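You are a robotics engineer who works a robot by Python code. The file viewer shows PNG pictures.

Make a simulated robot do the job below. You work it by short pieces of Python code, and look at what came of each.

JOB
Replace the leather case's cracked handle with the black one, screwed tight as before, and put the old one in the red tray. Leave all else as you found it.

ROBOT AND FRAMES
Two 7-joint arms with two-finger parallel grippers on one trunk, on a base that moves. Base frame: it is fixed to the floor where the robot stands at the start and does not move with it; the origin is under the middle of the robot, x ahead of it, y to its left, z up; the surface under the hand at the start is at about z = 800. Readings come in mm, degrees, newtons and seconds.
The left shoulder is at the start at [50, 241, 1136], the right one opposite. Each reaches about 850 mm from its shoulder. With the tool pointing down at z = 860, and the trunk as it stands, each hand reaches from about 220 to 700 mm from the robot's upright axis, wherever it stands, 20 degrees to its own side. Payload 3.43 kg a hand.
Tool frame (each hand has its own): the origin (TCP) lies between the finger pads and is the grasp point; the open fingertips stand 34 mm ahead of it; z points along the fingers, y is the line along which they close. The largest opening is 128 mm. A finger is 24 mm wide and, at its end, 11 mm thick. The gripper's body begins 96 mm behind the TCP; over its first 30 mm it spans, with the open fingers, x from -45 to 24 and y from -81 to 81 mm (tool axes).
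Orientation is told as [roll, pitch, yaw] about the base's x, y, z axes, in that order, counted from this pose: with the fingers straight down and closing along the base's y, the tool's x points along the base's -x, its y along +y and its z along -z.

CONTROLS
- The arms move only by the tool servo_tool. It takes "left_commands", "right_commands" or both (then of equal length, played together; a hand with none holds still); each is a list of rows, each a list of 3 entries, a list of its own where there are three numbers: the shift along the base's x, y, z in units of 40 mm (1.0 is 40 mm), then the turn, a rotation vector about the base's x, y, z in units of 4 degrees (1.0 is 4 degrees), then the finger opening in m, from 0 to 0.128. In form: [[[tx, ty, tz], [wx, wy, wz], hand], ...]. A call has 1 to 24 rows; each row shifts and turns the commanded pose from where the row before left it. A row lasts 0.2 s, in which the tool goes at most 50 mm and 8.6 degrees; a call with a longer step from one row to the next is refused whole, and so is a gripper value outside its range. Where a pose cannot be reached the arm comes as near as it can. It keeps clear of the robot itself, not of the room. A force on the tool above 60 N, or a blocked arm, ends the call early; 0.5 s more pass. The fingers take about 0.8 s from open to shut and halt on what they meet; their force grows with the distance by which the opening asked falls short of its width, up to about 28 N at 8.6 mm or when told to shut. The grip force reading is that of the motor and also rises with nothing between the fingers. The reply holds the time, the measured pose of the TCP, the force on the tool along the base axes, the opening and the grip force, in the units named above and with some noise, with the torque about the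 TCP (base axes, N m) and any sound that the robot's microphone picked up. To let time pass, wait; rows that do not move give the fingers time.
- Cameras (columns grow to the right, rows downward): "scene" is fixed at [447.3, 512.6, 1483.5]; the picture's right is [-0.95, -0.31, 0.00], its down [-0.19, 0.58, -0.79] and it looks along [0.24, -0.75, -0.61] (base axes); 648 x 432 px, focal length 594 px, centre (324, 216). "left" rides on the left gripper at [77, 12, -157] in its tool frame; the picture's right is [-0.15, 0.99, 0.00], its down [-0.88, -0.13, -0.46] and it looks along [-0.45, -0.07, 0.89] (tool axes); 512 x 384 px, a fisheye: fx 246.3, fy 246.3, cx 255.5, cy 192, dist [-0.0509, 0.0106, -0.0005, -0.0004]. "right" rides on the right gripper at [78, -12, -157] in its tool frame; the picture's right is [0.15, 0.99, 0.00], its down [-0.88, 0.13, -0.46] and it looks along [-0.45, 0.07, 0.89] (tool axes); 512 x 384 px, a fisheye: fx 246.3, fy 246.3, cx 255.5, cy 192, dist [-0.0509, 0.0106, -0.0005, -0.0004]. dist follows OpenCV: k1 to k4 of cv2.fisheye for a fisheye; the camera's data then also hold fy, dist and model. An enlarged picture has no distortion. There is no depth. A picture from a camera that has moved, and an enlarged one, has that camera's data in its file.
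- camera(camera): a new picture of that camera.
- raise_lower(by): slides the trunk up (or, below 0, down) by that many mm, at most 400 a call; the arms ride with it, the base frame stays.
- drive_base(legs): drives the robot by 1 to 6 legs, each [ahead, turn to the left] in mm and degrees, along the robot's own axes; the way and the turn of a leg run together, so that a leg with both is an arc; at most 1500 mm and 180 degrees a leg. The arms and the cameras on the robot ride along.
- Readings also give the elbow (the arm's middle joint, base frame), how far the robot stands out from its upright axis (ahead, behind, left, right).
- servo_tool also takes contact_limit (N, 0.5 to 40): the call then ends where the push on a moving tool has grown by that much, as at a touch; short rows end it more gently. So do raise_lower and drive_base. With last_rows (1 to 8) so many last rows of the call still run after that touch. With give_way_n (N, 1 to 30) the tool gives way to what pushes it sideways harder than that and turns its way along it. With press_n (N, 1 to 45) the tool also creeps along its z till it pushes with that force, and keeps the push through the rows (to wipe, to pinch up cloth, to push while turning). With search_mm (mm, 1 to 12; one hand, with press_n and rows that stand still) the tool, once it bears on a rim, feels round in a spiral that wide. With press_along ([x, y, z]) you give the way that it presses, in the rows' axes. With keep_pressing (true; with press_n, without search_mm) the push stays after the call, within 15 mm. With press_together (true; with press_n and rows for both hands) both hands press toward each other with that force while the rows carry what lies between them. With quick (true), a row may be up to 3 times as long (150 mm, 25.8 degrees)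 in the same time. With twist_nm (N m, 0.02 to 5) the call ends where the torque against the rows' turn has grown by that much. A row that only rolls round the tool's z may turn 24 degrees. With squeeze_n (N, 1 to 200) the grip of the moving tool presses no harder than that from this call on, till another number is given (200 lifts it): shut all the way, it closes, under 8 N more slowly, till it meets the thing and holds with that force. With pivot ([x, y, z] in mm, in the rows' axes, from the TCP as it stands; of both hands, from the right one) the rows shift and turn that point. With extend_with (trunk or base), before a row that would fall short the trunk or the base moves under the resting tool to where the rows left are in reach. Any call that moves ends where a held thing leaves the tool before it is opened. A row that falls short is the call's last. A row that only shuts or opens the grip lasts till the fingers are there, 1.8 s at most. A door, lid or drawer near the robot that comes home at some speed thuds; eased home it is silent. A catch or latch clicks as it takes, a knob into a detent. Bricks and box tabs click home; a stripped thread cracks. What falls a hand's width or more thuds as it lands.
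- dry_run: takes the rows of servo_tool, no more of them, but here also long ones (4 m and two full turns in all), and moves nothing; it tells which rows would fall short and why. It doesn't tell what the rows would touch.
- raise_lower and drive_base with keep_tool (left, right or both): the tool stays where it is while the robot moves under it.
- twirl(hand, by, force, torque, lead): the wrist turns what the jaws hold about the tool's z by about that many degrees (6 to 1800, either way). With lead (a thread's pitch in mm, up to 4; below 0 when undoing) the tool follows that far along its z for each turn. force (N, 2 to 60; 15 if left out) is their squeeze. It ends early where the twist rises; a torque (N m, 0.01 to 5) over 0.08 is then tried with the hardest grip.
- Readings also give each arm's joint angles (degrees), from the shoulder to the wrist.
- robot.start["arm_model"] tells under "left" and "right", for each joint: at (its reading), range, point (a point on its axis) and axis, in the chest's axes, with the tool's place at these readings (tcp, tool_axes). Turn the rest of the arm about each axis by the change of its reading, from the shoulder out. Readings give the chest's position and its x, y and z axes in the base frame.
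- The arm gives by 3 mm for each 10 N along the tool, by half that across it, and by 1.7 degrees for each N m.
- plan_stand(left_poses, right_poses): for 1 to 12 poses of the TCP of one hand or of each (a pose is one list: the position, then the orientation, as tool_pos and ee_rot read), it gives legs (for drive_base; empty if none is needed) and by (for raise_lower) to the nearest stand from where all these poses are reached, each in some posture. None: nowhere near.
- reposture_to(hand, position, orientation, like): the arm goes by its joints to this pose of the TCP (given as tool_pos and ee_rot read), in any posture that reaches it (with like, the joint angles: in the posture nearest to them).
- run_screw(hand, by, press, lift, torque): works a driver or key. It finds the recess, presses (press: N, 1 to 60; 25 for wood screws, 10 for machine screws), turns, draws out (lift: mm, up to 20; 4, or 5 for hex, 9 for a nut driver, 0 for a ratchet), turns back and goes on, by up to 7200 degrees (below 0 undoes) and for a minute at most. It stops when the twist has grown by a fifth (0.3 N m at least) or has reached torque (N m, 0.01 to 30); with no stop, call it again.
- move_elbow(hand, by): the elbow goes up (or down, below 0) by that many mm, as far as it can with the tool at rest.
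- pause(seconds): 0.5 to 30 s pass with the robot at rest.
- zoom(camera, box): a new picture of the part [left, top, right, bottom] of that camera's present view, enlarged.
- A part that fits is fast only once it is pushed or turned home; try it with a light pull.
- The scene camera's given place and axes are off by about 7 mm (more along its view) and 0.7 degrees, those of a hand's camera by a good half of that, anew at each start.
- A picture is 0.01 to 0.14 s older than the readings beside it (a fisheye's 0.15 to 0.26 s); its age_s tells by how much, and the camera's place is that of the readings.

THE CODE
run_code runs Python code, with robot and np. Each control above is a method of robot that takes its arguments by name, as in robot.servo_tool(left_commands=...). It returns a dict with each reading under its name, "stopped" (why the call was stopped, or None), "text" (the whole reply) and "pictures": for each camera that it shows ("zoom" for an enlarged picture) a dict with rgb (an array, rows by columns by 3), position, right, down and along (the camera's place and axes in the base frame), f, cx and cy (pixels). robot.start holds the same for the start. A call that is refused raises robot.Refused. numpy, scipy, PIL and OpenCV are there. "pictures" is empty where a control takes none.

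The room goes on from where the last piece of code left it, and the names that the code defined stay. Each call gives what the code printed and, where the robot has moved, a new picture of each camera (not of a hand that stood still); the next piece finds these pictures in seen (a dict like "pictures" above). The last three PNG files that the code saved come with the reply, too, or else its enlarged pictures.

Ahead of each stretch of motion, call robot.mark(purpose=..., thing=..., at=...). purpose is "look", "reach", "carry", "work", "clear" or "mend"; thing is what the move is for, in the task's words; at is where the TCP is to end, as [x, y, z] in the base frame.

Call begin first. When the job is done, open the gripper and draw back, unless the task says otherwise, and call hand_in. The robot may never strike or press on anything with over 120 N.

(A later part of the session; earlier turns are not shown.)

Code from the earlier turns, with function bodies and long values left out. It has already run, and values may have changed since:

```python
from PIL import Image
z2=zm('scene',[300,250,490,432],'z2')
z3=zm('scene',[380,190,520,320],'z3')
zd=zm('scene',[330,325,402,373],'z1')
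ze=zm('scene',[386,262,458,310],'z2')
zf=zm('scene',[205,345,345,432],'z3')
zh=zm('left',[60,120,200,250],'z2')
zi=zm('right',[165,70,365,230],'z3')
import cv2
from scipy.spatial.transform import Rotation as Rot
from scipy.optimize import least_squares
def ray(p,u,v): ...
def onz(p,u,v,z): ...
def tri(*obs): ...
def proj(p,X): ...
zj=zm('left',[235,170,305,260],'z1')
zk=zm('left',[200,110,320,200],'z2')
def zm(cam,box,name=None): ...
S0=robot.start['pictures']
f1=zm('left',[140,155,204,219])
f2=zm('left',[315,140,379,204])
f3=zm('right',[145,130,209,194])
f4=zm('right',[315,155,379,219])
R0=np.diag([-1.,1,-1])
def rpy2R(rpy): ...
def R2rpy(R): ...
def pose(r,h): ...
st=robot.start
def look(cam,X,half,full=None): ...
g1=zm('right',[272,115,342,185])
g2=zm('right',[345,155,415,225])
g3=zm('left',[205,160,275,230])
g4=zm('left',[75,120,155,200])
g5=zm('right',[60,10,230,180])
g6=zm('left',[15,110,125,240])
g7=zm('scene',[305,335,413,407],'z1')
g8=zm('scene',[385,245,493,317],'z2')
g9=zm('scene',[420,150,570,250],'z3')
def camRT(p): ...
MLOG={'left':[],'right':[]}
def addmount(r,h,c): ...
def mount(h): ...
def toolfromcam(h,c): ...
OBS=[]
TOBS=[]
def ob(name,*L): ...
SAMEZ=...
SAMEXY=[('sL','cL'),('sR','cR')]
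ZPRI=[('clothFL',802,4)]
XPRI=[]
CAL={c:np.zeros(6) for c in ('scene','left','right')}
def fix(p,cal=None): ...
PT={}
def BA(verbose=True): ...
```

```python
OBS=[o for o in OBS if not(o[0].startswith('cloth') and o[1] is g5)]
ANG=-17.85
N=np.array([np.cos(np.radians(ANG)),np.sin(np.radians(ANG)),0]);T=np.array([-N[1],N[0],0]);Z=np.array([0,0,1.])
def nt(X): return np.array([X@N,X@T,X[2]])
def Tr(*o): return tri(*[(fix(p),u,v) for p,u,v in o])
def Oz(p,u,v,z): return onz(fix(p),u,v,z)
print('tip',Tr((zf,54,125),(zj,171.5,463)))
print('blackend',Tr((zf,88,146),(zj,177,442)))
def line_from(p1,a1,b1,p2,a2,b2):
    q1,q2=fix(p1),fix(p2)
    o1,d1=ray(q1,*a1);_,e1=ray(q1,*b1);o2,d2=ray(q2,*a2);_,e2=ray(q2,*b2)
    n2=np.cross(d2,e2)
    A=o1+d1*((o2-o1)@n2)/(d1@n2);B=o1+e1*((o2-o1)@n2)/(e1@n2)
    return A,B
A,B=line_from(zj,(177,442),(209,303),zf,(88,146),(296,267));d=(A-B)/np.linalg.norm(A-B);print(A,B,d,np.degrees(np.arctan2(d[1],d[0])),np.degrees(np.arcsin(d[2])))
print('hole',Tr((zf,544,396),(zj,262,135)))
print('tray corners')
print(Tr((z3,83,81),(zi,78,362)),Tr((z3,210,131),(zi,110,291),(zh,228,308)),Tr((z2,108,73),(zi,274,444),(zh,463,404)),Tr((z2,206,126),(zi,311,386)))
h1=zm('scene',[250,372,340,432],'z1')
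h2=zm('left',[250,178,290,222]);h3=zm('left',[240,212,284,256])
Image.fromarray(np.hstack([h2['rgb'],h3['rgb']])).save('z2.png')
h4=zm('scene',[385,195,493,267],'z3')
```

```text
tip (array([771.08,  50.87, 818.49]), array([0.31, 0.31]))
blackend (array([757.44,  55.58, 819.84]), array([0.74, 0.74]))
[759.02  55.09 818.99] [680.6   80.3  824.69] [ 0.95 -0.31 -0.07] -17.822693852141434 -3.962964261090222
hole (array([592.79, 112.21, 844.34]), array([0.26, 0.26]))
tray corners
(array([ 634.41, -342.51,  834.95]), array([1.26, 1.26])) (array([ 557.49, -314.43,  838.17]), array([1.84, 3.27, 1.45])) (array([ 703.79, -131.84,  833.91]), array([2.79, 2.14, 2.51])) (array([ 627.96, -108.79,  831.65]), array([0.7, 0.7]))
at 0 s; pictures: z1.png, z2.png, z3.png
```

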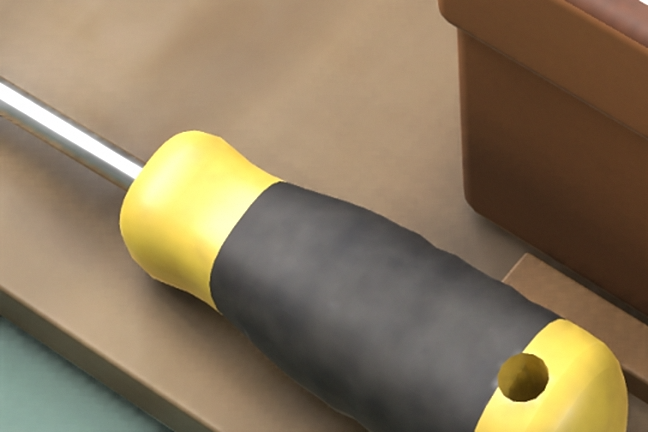

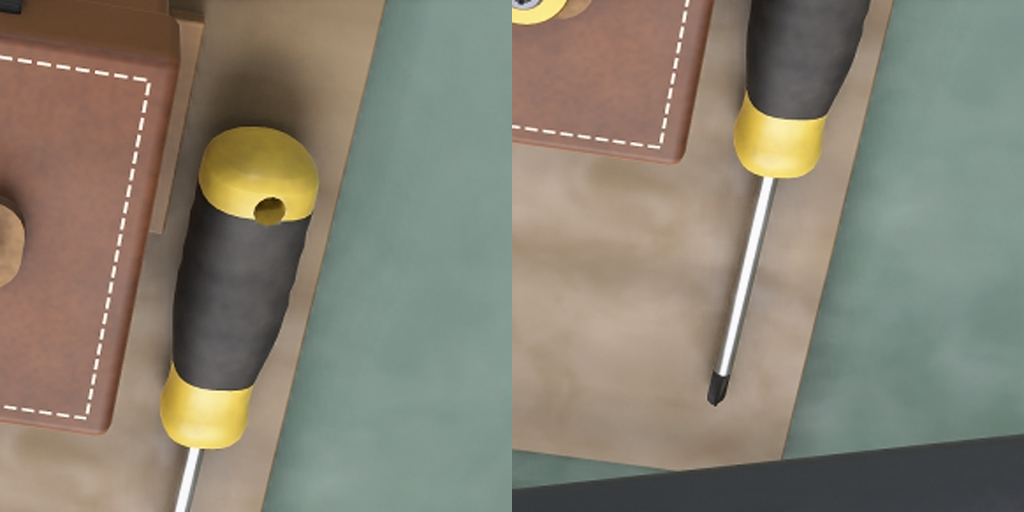

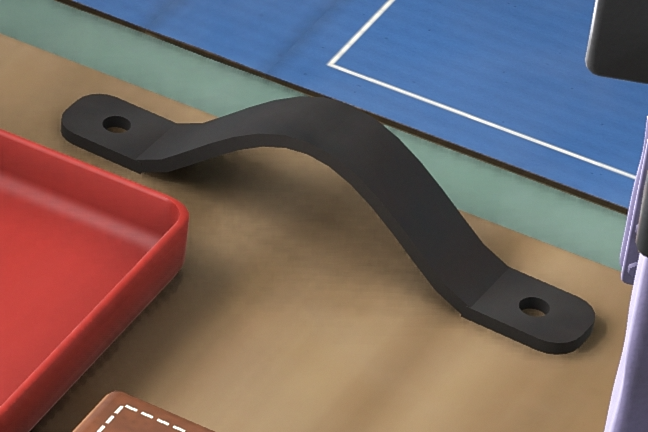

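```python
TIP0=np.array([771,51.2,818.2]);DAX=d.copy()
def prof(p,u,v,P0=TIP0,ax=DAX):
    o,r=ray(fix(p),u,v);n=np.cross(r,ax);n/=np.linalg.norm(n)
    s=np.linalg.lstsq(np.stack([r,-ax],1),P0-o,rcond=None)[0]
    return np.array([-s[1],(o-P0)@n])
for uv in [(260,126),(215,137),(298,141),(199,175),(319,185),(190,212),(309,225),(176,280),(291,296),(173,320),(277,333),(171,360),(251,392),(160,410),(246,424),(198,448)]: print('left',uv,prof(h2,*uv))
for uv in [(195,130),(240,153),(283,181),(360,203),(420,233),(500,280),(565,319),(600,338),(150,275),(217,311),(270,368),(340,413)]: print('scene',uv,prof(h1,*uv))
# black handle profile
kN=Oz(h4,534,306,817.5);kF=Oz(h4,117,124.5,817.5);kc=(kN+kF)/2;ka=(kF-kN)/np.linalg.norm(kF-kN);kb=np.cross(Z,ka);print(kN,kF,kc,np.degrees(np.arctan2(ka[1],ka[0])))
for uv in [(468,305),(506,267),(135,158),(175,123),(590,325),(519,305),(549,308)]:
    X=Oz(h4,*uv,817.5)-kc;print(uv,X@ka,X@kb)
def onplane(p,u,v,P0,n):
    o,r=ray(fix(p),u,v);return o+r*((P0-o)@n)/(r@n)
for uv in [(175,123),(205,121),(245,110),(280,101),(310,96),(340,100),(380,122),(410,155),(445,201),(480,243),(506,267)]:
    X=onplane(h4,*uv,kc-kb*12,kb)-kc;print('arch',round(X@ka,1),round(X[2],1))
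print('cap dia',np.linalg.norm(Oz(zd,240,229,908)-Oz(zd,405,229,908)),'head',np.linalg.norm(Oz(zd,285,213,911.5)-Oz(zd,363,213,911.5)))
print('tray',[nt(Oz(zi,u,v,833)) for u,v in [(105,288),(315,380),(275,448),(74,365)]])
print('block',[nt(Oz(zi,u,v,825)) for u,v in [(217,143),(290,182),(277,209),(205,170)]])
print({k:nt(v) for k,v in PT.items()})
print('sheet',nt(Oz(S0['scene'],220,324,800)),nt(Oz(S0['scene'],358,195,800)))
print('batten',[nt(Oz(g1,u,v,822)) for u,v in [(138,87),(163,98),(52,296),(28,285)]])
```

```text
left (260, 126) [208.19   2.23]
left (215, 137) [201.96  13.62]
left (298, 141) [206.36  -8.8 ]
left (199, 175) [189.18  15.76]
left (319, 185) [194.66 -17.26]
left (190, 212) [176.83  16.08]
left (309, 225) [181.46 -17.26]
left (176, 280) [153.54  15.97]
left (291, 296) [157.16 -17.2 ]
left (173, 320) [139.71  14.41]
left (277, 333) [143.62 -15.87]
left (171, 360) [125.6   12.52]
left (251, 392) [120.96 -12.63]
left (160, 410) [106.82  12.58]
left (246, 424) [109.15 -13.45]
left (198, 448) [95.94 -1.1 ]
scene (195, 130) [103.79  12.04]
scene (240, 153) [114.29  12.44]
scene (283, 181) [124.76  11.91]
scene (360, 203) [140.58  15.19]
scene (420, 233) [153.86  15.78]
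scene (500, 280) [171.8   15.52]
scene (565, 319) [186.13  15.19]
scene (600, 338) [193.57  15.31]
scene (150, 275) [110.15 -13.86]
scene (217, 311) [125.61 -13.28]
scene (270, 368) [140.37 -16.98]
scene (340, 413) [156.54 -17.42]
[ 455.78 -325.58  817.5 ] [ 590.92 -377.5   817.5 ] [ 523.35 -351.54  817.5 ] -21.018234539593507
(468, 305) -56.99793262312691 11.534027646192078
(506, 267) -57.2747960014959 -11.303110718002607
(135, 158) 58.50316012503401 11.280128169991587
(175, 123) 58.5026349566051 -11.907000198096423
(590, 325) -89.26023047732657 -2.218558950312035
(519, 305) -68.72257313441331 2.2993228288717464
(549, 308) -76.26422580053003 -1.8811635413533223
arch 58.6 -0.1
arch 48.1 5.5
arch 34.7 15.8
arch 23.3 24.5
arch 13.5 30.7
arch 3.5 33.8
arch -10.3 31.9
arch -21.4 24.7
arch -34.7 13.6
arch -47.7 4.0
arch -57.0 -0.6
cap dia 22.930314779040398 head 10.807471324111729
tray [array([ 625.04, -134.54,  833.  ]), array([622.02,  88.26, 833.  ]), array([712.93,  92.42, 833.  ]), array([ 713.46, -134.18,  833.  ])]
block [array([469.14, -95.87, 825.  ]), array([468.93, -26.53, 825.  ]), array([493.55, -25.62, 825.  ]), array([492.59, -95.76, 825.  ])]
{'bL': array([481.73, -42.94, 825.07]), 'bR': array([481.68, -79.  , 825.08]), 'brdNL': array([447.01, 311.69, 813.98]), 'brdNR': array([ 446.57, -204.26,  814.02]), 'cL': array([521.67, 206.37, 908.17]), 'cR': array([521.64,  60.7 , 908.19]), 'clothFL': array([ 643.86, -258.66,  806.78]), 'clothFR': array([ 646.15, -418.23,  806.73]), 'kF': array([ 678.48, -177.94,  817.66]), 'kN': array([ 533.62, -169.5 ,  817.66]), 'sL': array([521.75, 206.44, 912.79]), 'sR': array([521.66,  60.59, 912.73]), 'tFL': array([568.93, 246.37, 897.82]), 'tFR': array([569.55,  20.91, 897.7 ]), 'tNL': array([473.96, 246.16, 897.79]), 'tNR': array([473.9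 ,  21.03, 897.73]), 'tip0': array([717.76, 284.87, 818.97])}
sheet [783.63 213.02 800.  ] [ 801.45 -207.15  800.  ]
batten [array([487.69,   2.75, 822.  ]), array([487.15,  10.85, 822.  ]), array([553.79,  11.04, 822.  ]), array([554.  ,   2.74, 822.  ])]
at 0 s; pictures: none, as the robot has not moved
```

```python
from scipy.spatial.transform import Slerp
def W(n,t,z): return n*N+t*T+z*Z
def yaw(a): return rpy2R([0,0,a])
def rot(ax,deg): return Rot.from_rotvec(np.radians(deg)*np.asarray(ax,float)/np.linalg.norm(ax)).as_matrix()
GAP={'left':128.,'right':128.}
LAST={'r':st};CAMS={}
def snap(r=None):
    for c in ('left','right','scene'):
        CAMS[c]=robot.camera(camera=c)['pictures'][c];CAMS[c]['cam']=c
    if r is not None:
        LAST['r']=r
        for h in ('left','right'):
            if h+'_tool_pos' in r: addmount(r,h,CAMS[h])
def cur(h): return toolfromcam(h,CAMS[h])
def rep(r,hands=('left','right')):
    print('t',r.get('t'),'stopped:',r['stopped'])
    for h in hands:
        P,R=cur(h)
        print(h,P,R2rpy(R),'F',r[h+'_contact_force'],'M',r[h+'_moment'],'gap',r[h+'_finger_gap'],'gf',r[h+'_gripper_force'],'q',r[h+'_joint angles'],'el',r[h+'_elbow'])
    for k in r:
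        if k not in st: print(k,':',r[k])
def dense(h,wps,start=None,sm=2.0):
    P,R=start or cur(h);g=GAP[h]
    ts=[0];Ps=[P];Rs=[R];gs=[]
    for w in wps:
        P2=np.array(w.get('p',Ps[-1]),float);R2=w.get('R',Rs[-1]);g=w.get('g',g)
        a=np.degrees(Rot.from_matrix(R2@Rs[-1].T).magnitude())
        dur=max(np.linalg.norm(P2-Ps[-1])/w.get('v',40),a/w.get('w',7.8),w.get('n',0.01))
        ts.append(ts[-1]+dur);Ps.append(P2);Rs.append(R2);gs.append(g)
    ts=np.array(ts);Ps=np.array(Ps);sl=Slerp(ts,Rot.from_matrix(Rs))
    n=int(np.ceil(ts[-1]+sm-1e-6));k=(ts[-1]+sm)/n
    out=[];Pp,Rp=P,R
    for i in range(1,n+1):
        tt=np.clip(i*k-np.linspace(0,sm,15),0,ts[-1])
        Pi=np.array([np.interp(tt,ts,Ps[:,j]).mean() for j in range(3)]);Ri=sl(tt).mean().as_matrix()
        gi=gs[min(len(gs)-1,max(0,np.searchsorted(ts,i*k-sm/2-0.5)-1))] if i<n else gs[-1]
        out.append([[float(x) for x in (Pi-Pp)/40],[float(x) for x in Rot.from_matrix(Ri@Rp.T).as_rotvec(degrees=True)/4],gi/1000])
        Pp,Rp=Pi,Ri
    return out
def mkrows(left=None,right=None,sm=2.0,starts={}):
    rows={h:dense(h,w,starts.get(h),sm) for h,w in (('left',left),('right',right)) if w}
    n=max(map(len,rows.values()))
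    for h in rows: rows[h]+=[[[0,0,0],[0,0,0],rows[h][-1][2]]]*(n-len(rows[h]))
    return rows,n
def go(left=None,right=None,sm=2.0,starts={},quiet=False,**kw):
    rows,n=mkrows(left,right,sm,starts)
    for i in range(0,n,24):
        r=robot.servo_tool(**{h+'_commands':rows[h][i:i+24] for h in rows},**kw)
        for h in rows: GAP[h]=rows[h][min(n,i+24)-1][2]*1000
        if r['stopped']: break
    snap(r)
    if not quiet: print('rows',n,end=' ');rep(r,list(rows))
    return r
def dry(left=None,right=None):
    rows={}
    for h,wps in (('left',left),('right',right)):
        if not wps: continue
        P,R=cur(h);g=GAP[h];rows[h]=[]
        for w in wps:
            P2=np.array(w.get('p',P),float);R2=w.get('R',R);g=w.get('g',g)
            rows[h].append([list(map(float,(P2-P)/40)),list(map(float,Rot.from_matrix(R2@R.T).as_rotvec(degrees=True)/4)),g/1000]);P,R=P2,R2
    n=max(map(len,rows.values()))
    for h in rows: rows[h]+=[[[0,0,0],[0,0,0],rows[h][-1][2]]]*(n-len(rows[h]))
    print(robot.dry_run(**{h+'_commands':rows[h] for h in rows})['text'])
def grip(h,g,**kw):
    r=robot.servo_tool(**{h+'_commands':[[[0,0,0],[0,0,0],g/1000]]},**kw);GAP[h]=g;snap(r);rep(r,[h]);return r
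def mark(pu,th,at): robot.mark(purpose=pu,thing=th,at=[round(float(x),1) for x in at])
def lk(cam,X,half,name=None):
    p=look(cam,X,half,fix(CAMS[cam]))
    if name: Image.fromarray(p['rgb']).save(name+'.png')
    return p
def side(name,*ps):
    ims=[p['rgb'] if isinstance(p,dict) else p for p in ps];H=max(i.shape[0] for i in ims)
    Image.fromarray(np.hstack([np.pad(i,((0,H-i.shape[0]),(0,0),(0,0))) for i in ims])).save(name+'.png')
PK=W(601,285.4,851)
rp=[list(PK)+[0,0,ANG],[559.9,36.6,943,0,0,ANG-90],[515,-102,943,0,0,ANG-90],[434,-223,860,0,0,ANG-90],[523,-351,860,0,0,-21],list(W(668,-22,865))+[0,0,ANG-90]]
lp=[[559.9,36.6,1100,0,0,ANG],[515,-102,1100,0,0,ANG],[515,-102,1140,0,0,ANG]]
print(robot.plan_stand(left_poses=lp,right_poses=[[float(x) for x in p] for p in rp])['text'])
mark('reach','screwdriver',PK)
r=robot.drive_base(legs=[[120,6]]);snap(r);print(r['text'])
```

```text
legs: None
by: None
t: 1.5
left_tool_pos: [533.7, 154.8, 1149.3]
left_ee_rot: [-0.1, 0.0, 6.0]
left_contact_force: [-0.4, -0.7, -0.1]
left_moment: [0.02, -0.01, 0.0]
left_finger_gap: 128.2
left_gripper_force: 0.1
left_joint angles: [116.9, 24.9, -80.6, 86.1, -65.6, 111.0, -112.1]
left_elbow: [385.3, 391.8, 1268.6]
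right_tool_pos: [599.2, -161.9, 1143.2]
right_ee_rot: [-0.1, 0.0, 6.1]
right_contact_force: [0.4, -0.6, 0.2]
right_moment: [-0.02, 0.02, 0.01]
right_finger_gap: 127.8
right_gripper_force: 0.0
right_joint angles: [114.9, 38.6, -81.1, 85.1, -71.0, 115.2, -127.7]
right_elbow: [440.0, -379.1, 1246.9]
trunk travel left (down, up): [-307.0, 94.0]
robot x, y, heading: [119.0, 10.1, 6.0]
stands out: [507.0, 280.0, 419.0, 486.0]
chest position: [118.7, 6.7, 1136.3]
chest axes: [[0.9943, 0.1067, -0.0005], [-0.1067, 0.9943, 0.0], [0.0005, 0.0001, 1.0]]
at 2 s; pictures: scene, right, left
```

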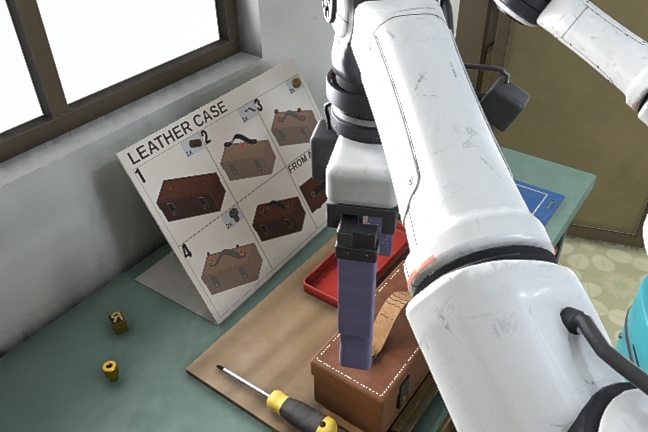

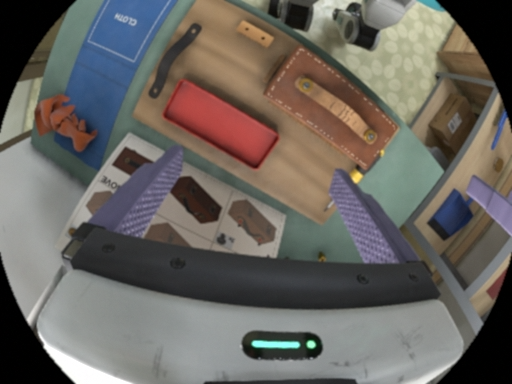

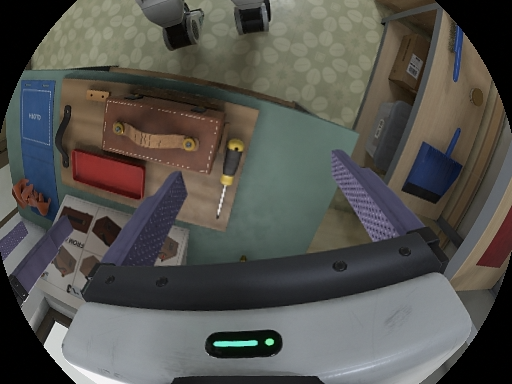

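```python
def ortho(p,X,half=16,res=8,ax=None):
    a,b=ax if ax is not None else (T,N)
    hw,hh=(half,half) if np.isscalar(half) else half
    gu=(np.arange(int(2*hw*res))+.5)/res-hw;gv=(np.arange(int(2*hh*res))+.5)/res-hh
    G=X+gu[None,:,None]*a+gv[:,None,None]*b
    uv=(proj(fix(p),G)-0.5).astype(np.float32)
    return cv2.remap(p['rgb'],uv[...,0],uv[...,1],cv2.INTER_CUBIC)
def deco(im,res=8,rs=(),off=(0,0),col=(0,255,0)):
    im=im.copy();h,w=im.shape[:2];c=np.array([w/2-.5+off[0]*res,h/2-.5+off[1]*res])
    for r_ in rs:
        for a in range(0,360,15): cv2.circle(im,tuple(int(round(x*16)) for x in c+r_*res*np.array([np.cos(np.radians(a)),np.sin(np.radians(a))])),14,col,-1,cv2.LINE_AA,4)
    cv2.drawMarker(im,tuple(int(round(x)) for x in c),col,cv2.MARKER_CROSS,12,1);return im
from scipy.ndimage import map_coordinates,gaussian_filter
def fitcirc(im,r,res=8,rng=2.5,dr=(0,),sign=0):
    f=gaussian_filter(im.astype(float),(1.2,1.2,0));h,w=f.shape[:2];a=np.radians(np.arange(0,360,6));ca,sa=np.cos(a),np.sin(a)
    g=np.arange(-rng,rng+.01,0.1);dx,dy=np.meshgrid(g,g);best=None
    for d_ in dr:
        def smp(rr): return np.stack([map_coordinates(f[...,k],[h/2-.5+(dy[...,None]+rr*sa)*res,w/2-.5+(dx[...,None]+rr*ca)*res],order=1,mode='nearest') for k in range(3)],-1)
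        D=smp(r+d_-.35)-smp(r+d_+.35)
        s=np.sqrt(np.linalg.norm(D,axis=-1)).mean(-1) if sign==0 else np.sqrt(np.maximum(sign*D.sum(-1),0)).mean(-1)
        i=np.unravel_index(s.argmax(),s.shape)
        if best is None or s[i]>best[3]: best=(dx[i],dy[i],r+d_,s[i])
    return best
def fitstitch(im,name,res=8):
    f=im.astype(float).min(2);f=np.clip(f-np.median(f)-0.45*(f.max()-np.median(f)),0,None);h=f.shape[0];g=(np.arange(h)+.5)/res-h/2/res
    su=1 if name[2]=='R' else -1; sv=1 if name[1]=='N' else -1
    m=np.abs(g)<3
    a=f[np.ix_(g*sv>4,m)].sum(0);b=f[np.ix_(m,g*su>4)].sum(1)
    return (a@g[m]/a.sum(),b@g[m]/b.sum())
RAD={'c':11.5,'b':3.0,'k':4.3}
def meas(p,n,X=None):
    X=PT[n] if X is None else X
    im=ortho(p,X)
    if n[0]=='t': o=fitstitch(im,n);rs=()
    else:
        b=fitcirc(im,RAD[n[0]],dr=(-.4,-.2,0,.2),sign=1 if n[0]=='c' else (-1 if n[0]=='b' else 0));o=b[:2];rs=(b[2],)
    u,v=proj(fix(p),X+o[0]*T+o[1]*N)
    im=deco(im,8,rs,o);cv2.putText(im,'%s %s t%.1f n%.1f'%(p['cam'][0],n,o[0],o[1]),(2,14),0,0.5,(0,255,255),1)
    return (n,p,u,v),im
def grid(name,ims,w=4):
    ims=list(ims)
    while len(ims)%w: ims.append(np.zeros_like(ims[0]))
    Image.fromarray(np.vstack([np.hstack(ims[i:i+w]) for i in range(0,len(ims),w)])).save(name+'.png')
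def survey(cam,names,png):
    out=[meas(lk(cam,PT[n],30 if cam!='scene' else 32),n) for n in names]
    grid(png,[o[1] for o in out],min(5,len(out)));return {o[0][0]:o[0] for o in out}
ALL=['tFR','tNR','tNL','tFL','cL','cR','bL','bR','kN','kF']
a=survey('left',ALL,'z1');b=survey('right',ALL,'z2')
old=[o for o in OBS if o[0] in ALL]
re=[meas(o[1],o[0]) for o in old];grid('z3',[cv2.resize(x[1],(200,200)) for x in re],6)
```

```text
at 2 s; pictures: z1.png, z2.png, z3.png
```

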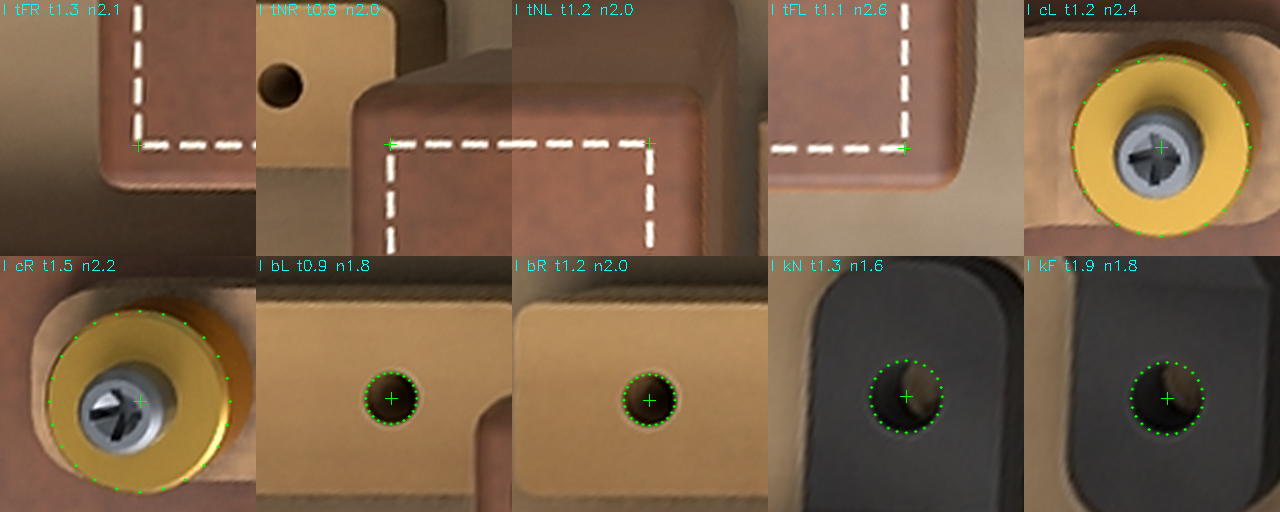

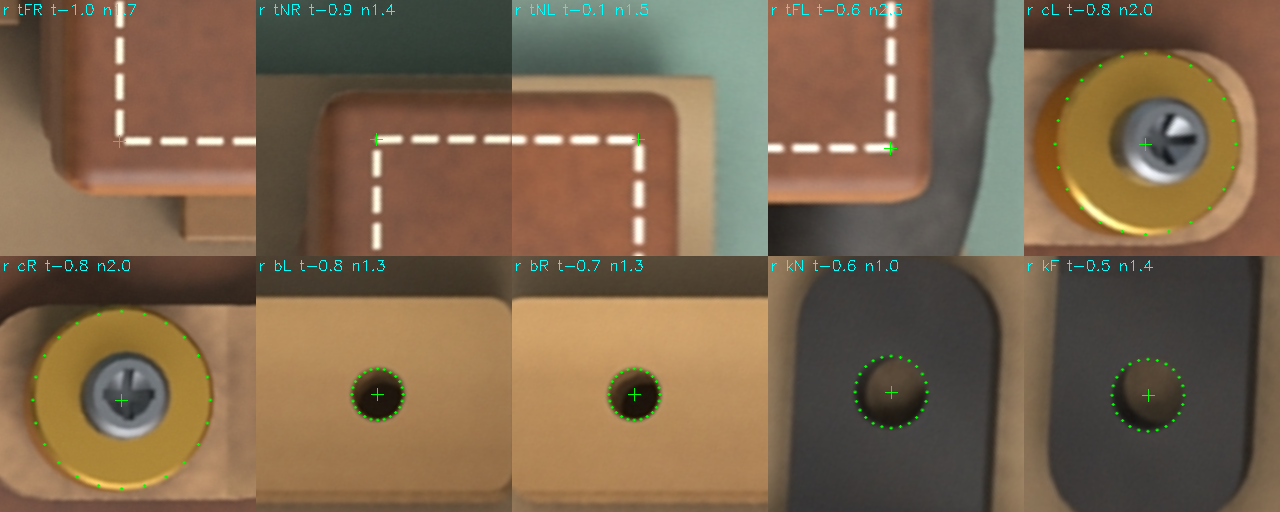

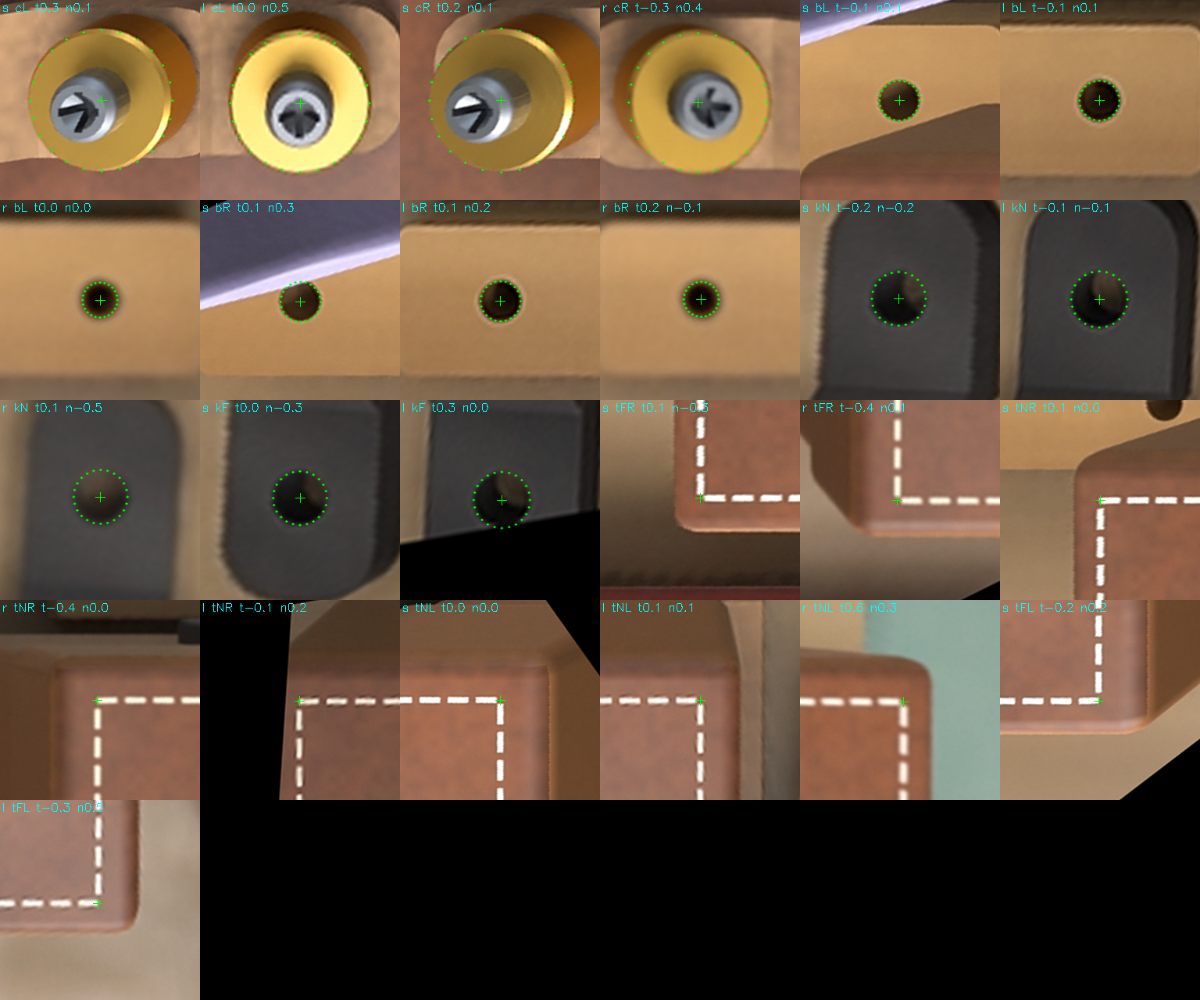

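```python
for h in MLOG:
    for m in MLOG[h]: print(h,m[0],Rot.from_matrix(m[1]@MLOG[h][0][1].T).as_rotvec(degrees=True))
print([robot.camera(camera='left')['pictures']['left']['position'] for _ in range(3)],seen['left']['position'],a['cL'][1]['position'])
OBS=[o for o in OBS if o[0] not in ALL]+[x[0] for x in re]+list(a.values())+list(b.values())
VIEW={}
def vkey(p): return (p['cam'],)+tuple(np.round(p['position'],1))
def fix(p,cal=None):
    c=CAL[p['cam']]+VIEW.get(vkey(p),0);o,R=camRT(p)
    R2=R@Rot.from_rotvec(np.radians(c[3:])).as_matrix()
    q=dict(p);q['position']=o+R@c[:3];q['right'],q['down'],q['along']=R2.T
    return q
VS=(0.25,0.03)
def BA(verbose=True):
    names=sorted({o[0] for o in OBS});cams=list(CAL)
    for n in names:
        if n not in PT: PT[n]=tri(*[(fix(o[1]),o[2],o[3]) for o in OBS if o[0]==n])[0]
    allo=[(o[1],o[2],o[3]) for o in OBS]+[(t[0],t[4],t[5]) for t in TOBS]
    views=sorted({vkey(o[1]) for o in OBS if o[1]['cam']!='scene'})
    O=np.array([camRT(p)[0] for p,_,_ in allo]);RR=np.array([camRT(p)[1] for p,_,_ in allo])
    Dc=np.array([camRT(p)[1].T@ray(p,u,v)[1] for p,u,v in allo]);ci=np.array([cams.index(p['cam']) for p,_,_ in allo])
    vi=np.array([views.index(vkey(o[1])) if o[1]['cam']!='scene' else -1 for o in OBS]+[-1]*len(TOBS))
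    pi=np.array([names.index(o[0]) for o in OBS]);TW=np.array([toolfromcam(t[1],t[2])[0]+toolfromcam(t[1],t[2])[1]@t[3] for t in TOBS])
    np_=len(names);x0=np.concatenate([CAL[c] for c in cams]+[PT[n] for n in names]+[VIEW.get(v,np.zeros(6)) for v in views])
    def res(x,rp=False):
        cal=x[:18].reshape(3,6);P=x[18:18+3*np_].reshape(-1,3);V=np.vstack([x[18+3*np_:].reshape(-1,6),np.zeros(6)]);pts=dict(zip(names,P))
        c=cal[ci]+V[vi];o=O+np.einsum('nij,nj->ni',RR,c[:,:3]);dd=np.einsum('nij,nj->ni',RR,Rot.from_rotvec(np.radians(c[:,3:])).apply(Dc))
        w=np.vstack([P[pi],TW])-o;er=w-dd*(w*dd).sum(1)[:,None];sg=0.1+np.linalg.norm(w,axis=1)*0.0003;sg[len(OBS):]=[0.25 if t[0]['cam']==t[1] else 0.6 for t in TOBS]
        if rp:
            for i,e in enumerate(er):
                if np.linalg.norm(e)>0.6: print(' res',OBS[i][0] if i<len(OBS) else 'tool',allo[i][0]['cam'],e)
            print('view rms',V[:-1].std(0))
        out=[(er/sg[:,None]).ravel(),[(pts[a][2]-pts[b][2])/0.2 for a,b in SAMEZ],[(pts[a][2]-z)/s for a,z,s in ZPRI]]
        out+=[(pts[a][:2]-pts[b][:2])/0.3 for a,b in SAMEXY]+[(pts[a]-X)/s for a,X,s in XPRI]
        out+=[(cal/np.array([[6]*3+[.6]*3,[2.5]*3+[.3]*3,[2.5]*3+[.3]*3])).ravel(),(V[:-1]/np.repeat(VS,3)).ravel()]
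        return np.concatenate(out)
    s=least_squares(res,x0,loss='soft_l1',f_scale=2)
    for i,c in enumerate(cams): CAL[c]=s.x[6*i:6*i+6]
    for i,v in enumerate(views): VIEW[v]=s.x[18+3*np_+6*i:24+3*np_+6*i]
    cov=np.sqrt(np.diag(np.linalg.pinv(s.jac.T@s.jac)))
    for i,n in enumerate(names):
        PT[n]=s.x[18+3*i:21+3*i]
        if verbose: print(n,PT[n],nt(PT[n])[:2],cov[18+3*i:21+3*i])
    res(s.x,True);print(CAL,s.cost)
BA()
RPK=yaw(ANG)
aa=45
RL_H=rot(N,-aa)@yaw(ANG);RR_H=rot(N,90-aa)@yaw(ANG-90)
print(RL_H[:,2],RR_H[:,0])
HC=np.array([560,60,1060.])  # point of driver axis between right fingers
PR_H=HC-24*RR_H[:,2];PL_H=HC-57*RL_H[:,2]
dry(right=[dict(p=PK+[0,0,120],R=RPK,g=50),dict(p=PK),dict(p=PK+[0,0,120]),dict(p=PR_H,R=RR_H)])
dry(left=[dict(p=PL_H-250*RL_H[:,2],R=RL_H),dict(p=PL_H-100*RL_H[:,2]),dict(p=PL_H),dict(p=[560,37,1100],R=yaw(ANG)),dict(p=[515,-102,1100]),dict(p=[515,-102,1140])])
dry(right=[dict(p=[560,37,943],R=yaw(ANG-90)),dict(p=[515,-102,943]),dict(p=[434,-223,860]),dict(p=W(668,-22,865)),dict(p=[523,-351,860],R=yaw(-21))])
```

```text
left [  78.33   10.43 -156.66] [0. 0. 0.]
left [  78.31   10.47 -157.92] [-0.11 -0.12 -0.12]
right [  77.99  -10.26 -154.56] [0. 0. 0.]
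right [  78.39  -11.11 -157.28] [-0.07  0.16 -0.14]
[array([ 454.7,  157.3, 1307.2]), array([ 454.7,  157.3, 1307.2]), array([ 454.7,  157.3, 1307.2])] [ 454.7  157.3 1307.2] [ 454.7  157.3 1307.2]
bL [ 447.18 -189.59  821.29] [483.77 -43.39] [0.64 0.47 1.05]
bR [ 436.09 -223.86  821.27] [483.72 -79.41] [0.65 0.52 1.06]
brdNL [524.22 160.75 808.82] [449.72 313.7 ] [0.83 0.6  1.35]
brdNR [ 363.7  -333.34  808.88] [ 448.37 -205.81] [0.71 0.84 1.35]
cL [562.77  36.18 904.96] [524.59 206.94] [0.56 0.33 0.74]
cR [ 517.55 -102.92  904.93] [524.18  60.68] [0.53 0.33 0.74]
clothFL [ 536.25 -446.84  802.22] [ 647.41 -260.95] [1.08 2.33 2.16]
clothFR [ 487.31 -597.85  802.23] [ 647.11 -419.7 ] [1.08 2.89 2.16]
kF [ 593.84 -379.61  813.31] [ 681.62 -179.31] [0.92 0.99 1.35]
kN [ 457.44 -326.62  813.35] [ 535.54 -170.68] [0.72 0.77 1.32]
sL [562.49  36.37 909.81] [524.27 207.04] [0.57 0.35 0.75]
sR [ 517.16 -102.92  909.77] [523.81  60.55] [0.53 0.34 0.75]
tFL [620.66  59.62 894.73] [572.5 247. ] [0.67 0.38 0.78]
tFR [ 550.86 -155.83  894.55] [572.11  20.53] [0.6  0.38 0.78]
tNL [529.16  89.25 894.7 ] [476.33 247.15] [0.56 0.35 0.78]
tNR [ 459.28 -126.15  894.61] [475.84  20.7 ] [0.51 0.35 0.77]
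tip0 [775.01  50.99 815.59] [722.08 286.09] [1.15 0.6  1.15]
 res tip0 left [-0.37  0.31 -0.36]
 res tip0 right [ 0.55 -0.17  0.35]
view rms [0.25 0.27 0.15 0.02 0.03 0.01]
{'scene': array([ -7.05,   0.95, -11.28,   0.78,  -0.57,   0.59]), 'left': array([ 0.1 , -0.65,  0.41,  0.06, -0.12, -0.11]), 'right': array([-4.2 ,  0.75,  2.91, -0.32,  0.11, -0.17])} 34.10211001316626
[-0.22 -0.67 -0.71] [0.22 0.67 0.71]
every row is in reach
left hand would fall short: row 1, 2, 5, 6 (row 1: joint 6, 7 at its end (1 is at the shoulder); short by 44.0 mm and 11.0 degrees; no clear posture reaches the last pose from here; it does with the tool turned by [-14.0, 5.0, 0.0] degrees about the base axes; with extend_with the robot looks for a place from which the rows are in reach)
every row is in reach
at 2 s; pictures: scene
```

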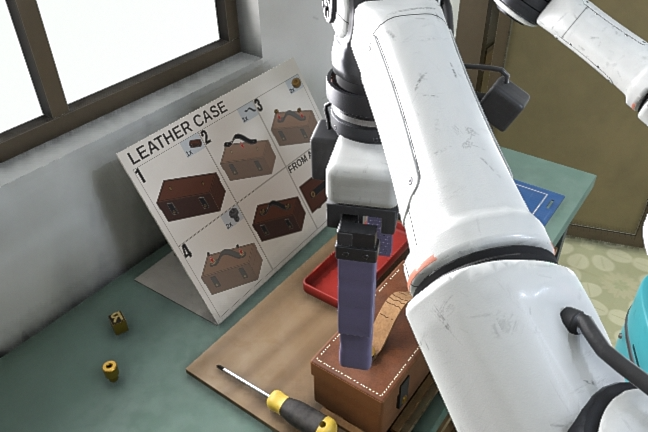

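```python
MPRI={'left':np.array([77,12,-157.]),'right':np.array([78,-12,-157.])}
def mount(h):
    L=MLOG[h];return np.clip((np.sum([m[0] for m in L],0)+6*MPRI[h])/(len(L)+6),MPRI[h]-.5,MPRI[h]+.5),Rot.from_matrix([m[1] for m in L]).mean().as_matrix()
VS=(0.1,0.015);BA()
A,B=line_from(zj,(177,442),(209,303),zf,(88,146),(296,267));DAX=(A-B)/np.linalg.norm(A-B);print(nt(A),nt(B),nt(DAX))
TIP0=A+DAX*((PT['tip0']-A)@DAX);print('tip',TIP0,nt(TIP0))
for uv in [(260,126),(199,175),(319,185),(176,280),(291,296),(171,360),(251,392),(160,410),(246,424),(198,448)]: print('left',uv,prof(h2,*uv,TIP0,DAX))
for uv in [(195,130),(240,153),(283,181),(360,203),(420,233),(565,319),(150,275),(217,311),(270,368),(340,413)]: print('scene',uv,prof(h1,*uv,TIP0,DAX))
p=lk('left',TIP0-105*DAX,48);DRV0=p
im=ortho(p,TIP0-105*DAX,(120,40),4,ax=(DAX,-T))
for s in range(0,221,10): cv2.line(im,(int((120+105-s)*4),150),(int((120+105-s)*4),170 if s%50 else 190),(0,255,0),1)
cv2.line(im,(0,160),(960,160),(0,255,0),1);side('z1',im)
def hand_geo(aa,az):
    RL=rot(Z,az+90)@rot([1,0,0],-aa)@yaw(0);RR=rot(Z,az+90)@rot([1,0,0],90-aa)@yaw(-90);return RL,RR
RL_H,RR_H=hand_geo(40,-62);print(RL_H[:,2],RR_H[:,0],RR_H[:,2])
HC=np.array([570,100,1040.])
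PR_H=HC-23*RR_H[:,2];PL_H=HC-57*RL_H[:,2];PLW=PL_H-80*RL_H[:,2]+[0,80,0]
GP=TIP0-118*DAX;print(GP,nt(GP))
RPK=rot(T,4)@yaw(ANG);print(RPK[:,0],DAX);PK=GP-23*RPK[:,2];print(PK)
dry(left=[dict(p=PLW,R=RL_H,g=56),{},{},dict(p=PL_H-80*RL_H[:,2]),dict(p=PL_H),{},{},dict(p=[562,37,1100],R=yaw(28)),dict(p=[517,-102,1100]),dict(p=[517,-102,1140])],
    right=[dict(p=PK+[0,0,120],R=RPK,g=50),dict(p=PK),dict(p=PK+[0,0,120]),dict(p=PR_H,R=RR_H),{},dict(p=PR_H-70*RR_H[:,2]),dict(p=[560,-330,1000],R=yaw(ANG-90))])
side('z2',zm('left',[340,0,512,330]))
```

```text
bL [ 447.27 -189.31  820.54] [483.76 -43.1 ] [0.59 0.42 0.86]
bR [ 436.19 -223.53  820.51] [483.71 -79.07] [0.6  0.46 0.86]
brdNL [524.48 161.1  807.42] [449.85 314.11] [0.74 0.55 1.15]
brdNR [ 363.8  -333.13  807.47] [ 448.4  -205.57] [0.66 0.74 1.15]
cL [562.55  35.99 904.89] [524.44 206.69] [0.49 0.29 0.61]
cR [ 517.4  -102.67  904.86] [523.96  60.87] [0.47 0.29 0.61]
clothFL [ 536.6  -446.69  800.5 ] [ 647.69 -260.7 ] [1.03 2.28 2.06]
clothFR [ 487.68 -596.83  800.5 ] [ 647.15 -418.61] [1.03 2.82 2.07]
kF [ 594.21 -379.82  811.64] [ 682.03 -179.4 ] [0.83 0.86 1.14]
kN [ 457.63 -326.61  811.72] [ 535.72 -170.61] [0.67 0.67 1.12]
sL [562.16  36.19 909.77] [524.01 206.76] [0.5  0.31 0.63]
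sR [ 516.86 -102.71  909.75] [523.47  60.66] [0.48 0.31 0.63]
tFL [620.52  59.45 894.58] [572.43 246.8 ] [0.57 0.34 0.64]
tFR [ 550.76 -155.44  894.36] [571.89  20.86] [0.53 0.33 0.63]
tNL [528.97  88.98 894.51] [476.24 246.84] [0.48 0.3  0.63]
tNR [ 459.21 -125.89  894.42] [475.69  20.92] [0.47 0.31 0.62]
tip0 [775.32  51.19 815.25] [722.3  286.38] [1.   0.56 1.01]
 res sR scene [-0.55 -0.2   0.15]
 res sR left [ 0.5   0.4  -0.01]
 res tip0 left [-0.59  0.19 -0.54]
 res tip0 right [ 0.85 -0.12  0.62]
view rms [0.15 0.13 0.07 0.02 0.04 0.  ]
{'scene': array([ -5.01,  -1.67, -11.45,   0.59,  -0.7 ,   0.66]), 'left': array([-1.93, -1.55, -0.04, -0.04,  0.1 , -0.06]), 'right': array([-2.83,  0.14,  3.38, -0.37,  0.  , -0.22])} 67.63770743497773
[709.95 286.81 815.89] [626.7  286.68 821.54] [ 1.    0.   -0.07]
tip [775.44  51.62 815.05] [722.29 286.82 815.05]
left (260, 126) [209.84   2.27]
left (199, 175) [190.65  15.91]
left (319, 185) [196.18 -17.37]
left (176, 280) [154.68  16.13]
left (291, 296) [158.33 -17.31]
left (171, 360) [126.45  12.65]
left (251, 392) [121.77 -12.71]
left (160, 410) [107.48  12.71]
left (246, 424) [109.84 -13.54]
left (198, 448) [96.49 -1.08]
scene (195, 130) [104.52  12.23]
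scene (240, 153) [115.11  12.63]
scene (283, 181) [125.67  12.09]
scene (360, 203) [141.63  15.4 ]
scene (420, 233) [155.02  16.  ]
scene (565, 319) [187.57  15.41]
scene (150, 275) [110.94 -13.91]
scene (217, 311) [126.52 -13.32]
scene (270, 368) [141.41 -17.06]
scene (340, 413) [157.72 -17.5 ]
[ 0.3  -0.57 -0.77] [-0.3   0.57  0.77] [-0.36  0.68 -0.64]
[663.33  87.54 823.04] [604.56 286.65 823.04]
[-0.95  0.31  0.07] [ 0.95 -0.3  -0.07]
[664.85  87.04 845.98]
left hand would fall short: row 9, 10 (row 9: the arm would meet the robot's body; short by 8.0 mm and 0.0 degrees; no clear posture reaches the last pose from here; it does with the tool turned by [-13.0, -7.0, 0.0] degrees about the base axes; with extend_with the robot looks for a place from which the rows are in reach)
at 2 s; pictures: scene, z1.png, z2.png
```

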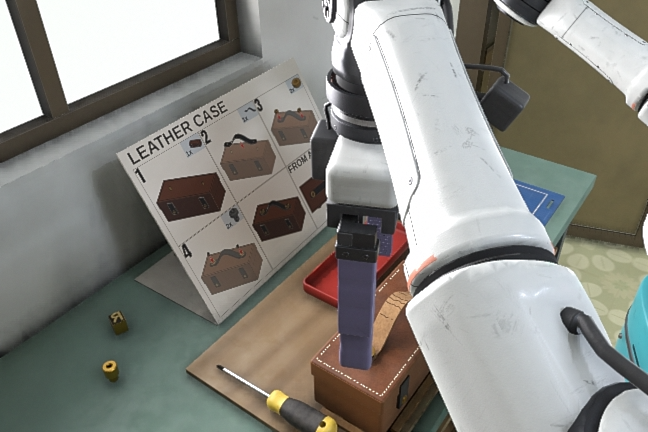

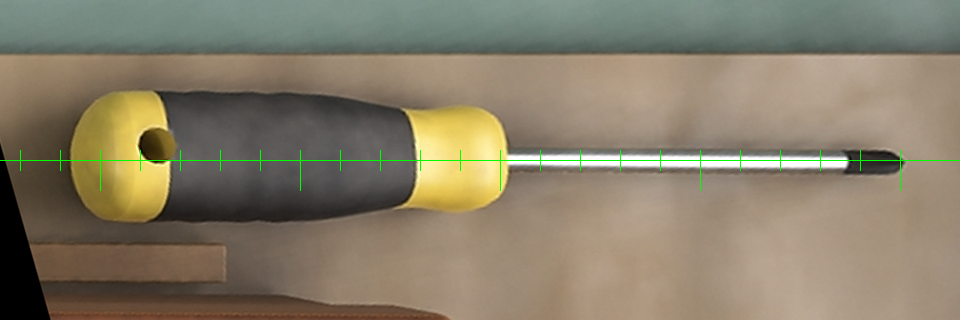

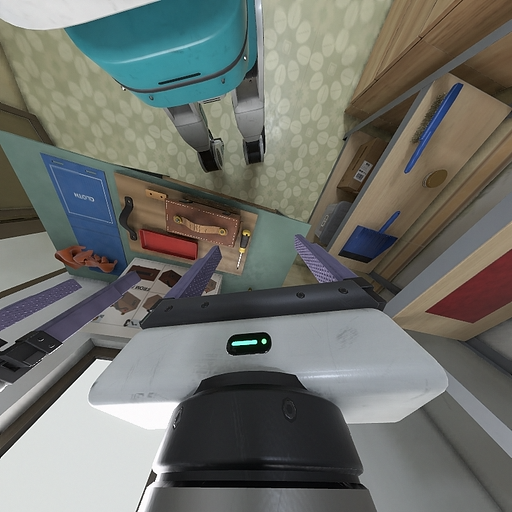

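```python
PK=PK+0.4*T
mark('reach','screwdriver',PK)
r=go(left=[dict(p=PLW,R=RL_H,g=60)],right=[dict(p=PK-125*RPK[:,2],R=RPK,g=48),dict(p=PK-60*RPK[:,2],v=30)])
a=survey('right',['tFR','tNR','tNL','tFL','cL','cR'],'z1')
p=lk('right',GP,60,'z2')
```

```text
rows 12 t 4.3 stopped: None
left [ 528.68  259.53 1144.66] [-40.07  -0.16  28.06] F [-0.1, 0.4, -0.1] M [0.0, -0.03, 0.01] gap 60.3 gf 0.1 q [105.6, 67.6, -72.4, 107.5, -58.4, 80.8, -110.4] el [238.9, 542.3, 1175.1]
right [670.37  88.28 906.56] [  0.05   3.99 -18.01] F [-0.3, 0.1, -0.1] M [0.03, -0.01, -0.05] gap 48.3 gf 0.1 q [95.6, -4.9, -102.3, 44.0, -73.0, 86.4, -108.3] el [494.1, -151.3, 1159.5]
left joints allow a turn about the tool's z of : [60.0, -290.0]
right joints allow a turn about the tool's z of : [290.0, -60.0]
code13:30: RuntimeWarning: invalid value encountered in scalar divide
  return (a@g[m]/a.sum(),b@g[m]/b.sum())
Traceback (most recent call last):
  File "code13", line 46, in survey
    out=[meas(lk(cam,PT[n],30 if cam!='scene' else 32),n) for n in names]
         ~~~~^^^^^^^^^^^^^^^^^^^^^^^^^^^^^^^^^^^^^^^^^^^^
  File "code13", line 39, in meas
    im=deco(im,8,rs,o);cv2.putText(im,'%s %s t%.1f n%.1f'%(p['cam'][0],n,o[0],o[1]),(2,14),0,0.5,(0,255,255),1)
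  File "code13", line 13, in deco
    cv2.drawMarker(im,tuple(int(round(x)) for x in c),col,cv2.MARKER_CROSS,12,1);return im
                      ~~~~~^^^^^^^^^^^^^^^^^^^^^^^^^^
  File "code13", line 13, in <genexpr>
    cv2.drawMarker(im,tuple(int(round(x)) for x in c),col,cv2.MARKER_CROSS,12,1);return im
                                ~~~~~^^^
ValueError: cannot convert float NaN to integer
at 4 s; pictures: scene, right, left, 077_zoom.png, 078_zoom.png, 079_zoom.png
```

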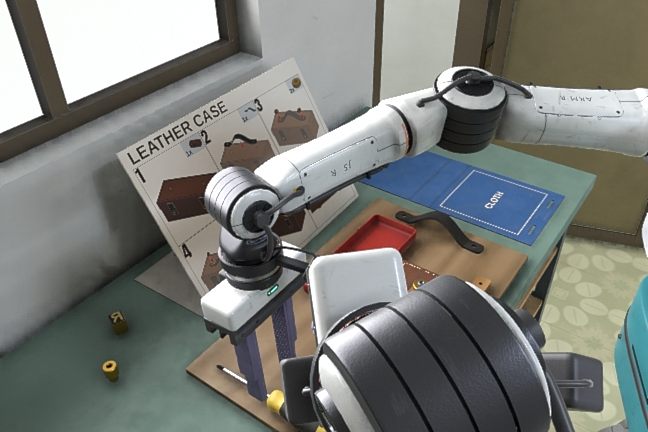

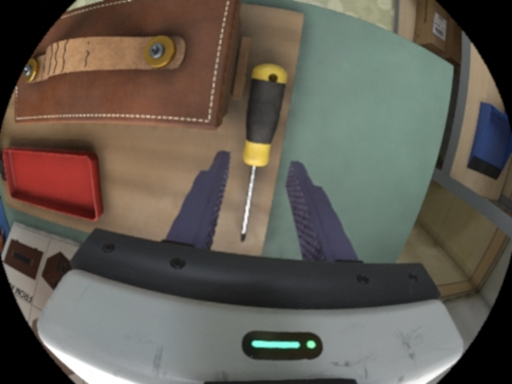

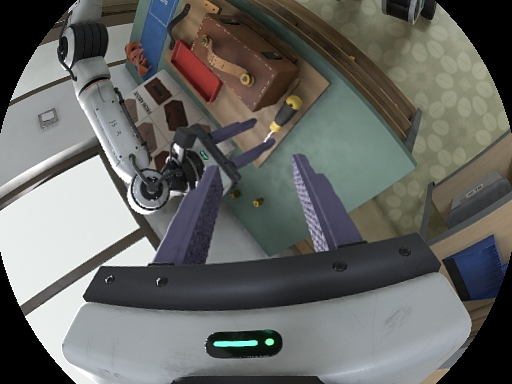

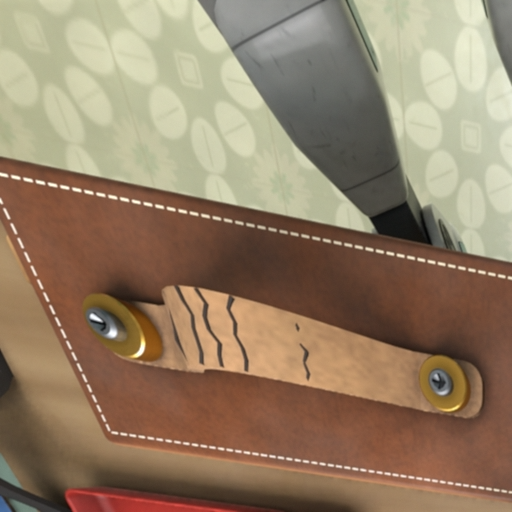

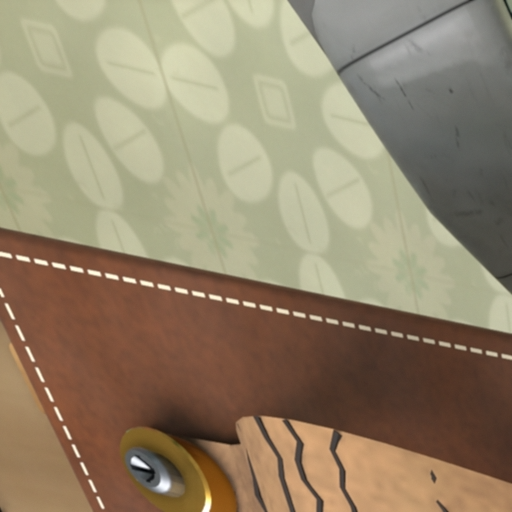

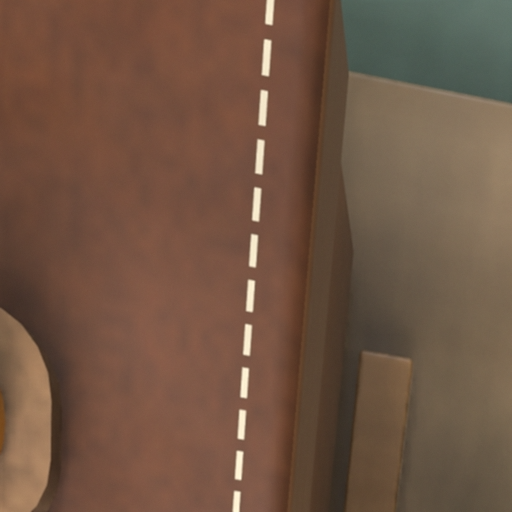

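```python
def survey(cam,names,png=None):
    out=[]
    for n in names:
        c=fix(CAMS[cam]);u,v=proj(c,PT[n]);H,Wd=c['rgb'].shape[:2]
        if not(8<u<Wd-8 and 8<v<H-8): continue
        try: out.append(meas(lk(cam,PT[n],30 if cam!='scene' else 32),n))
        except ValueError: pass
    if png and out: grid(png,[o[1] for o in out],min(5,len(out)))
    return {o[0][0]:o[0] for o in out}
a=survey('right',['tFR','tFL','cL','cR'],'z1');b=survey('left',ALL,'z2')
p=lk('right',GP,100)
im=ortho(p,TIP0-105*DAX,(120,40),4,ax=(DAX,-T))
for s in range(0,221,10): cv2.line(im,(int((120+105-s)*4),150),(int((120+105-s)*4),170 if s%50 else 190),(0,255,0),1)
cv2.line(im,(0,160),(960,160),(0,255,0),1);side('z3',im)
print(cur('right')[0],PK-60*RPK[:,2],cur('left')[0],PLW)
```

```text
[670.37  88.28 906.56] [668.96  86.14 905.84] [ 528.68  259.53 1144.66] [ 528.66  257.75 1144.95]
at 4 s; pictures: z1.png, z2.png, z3.png
```

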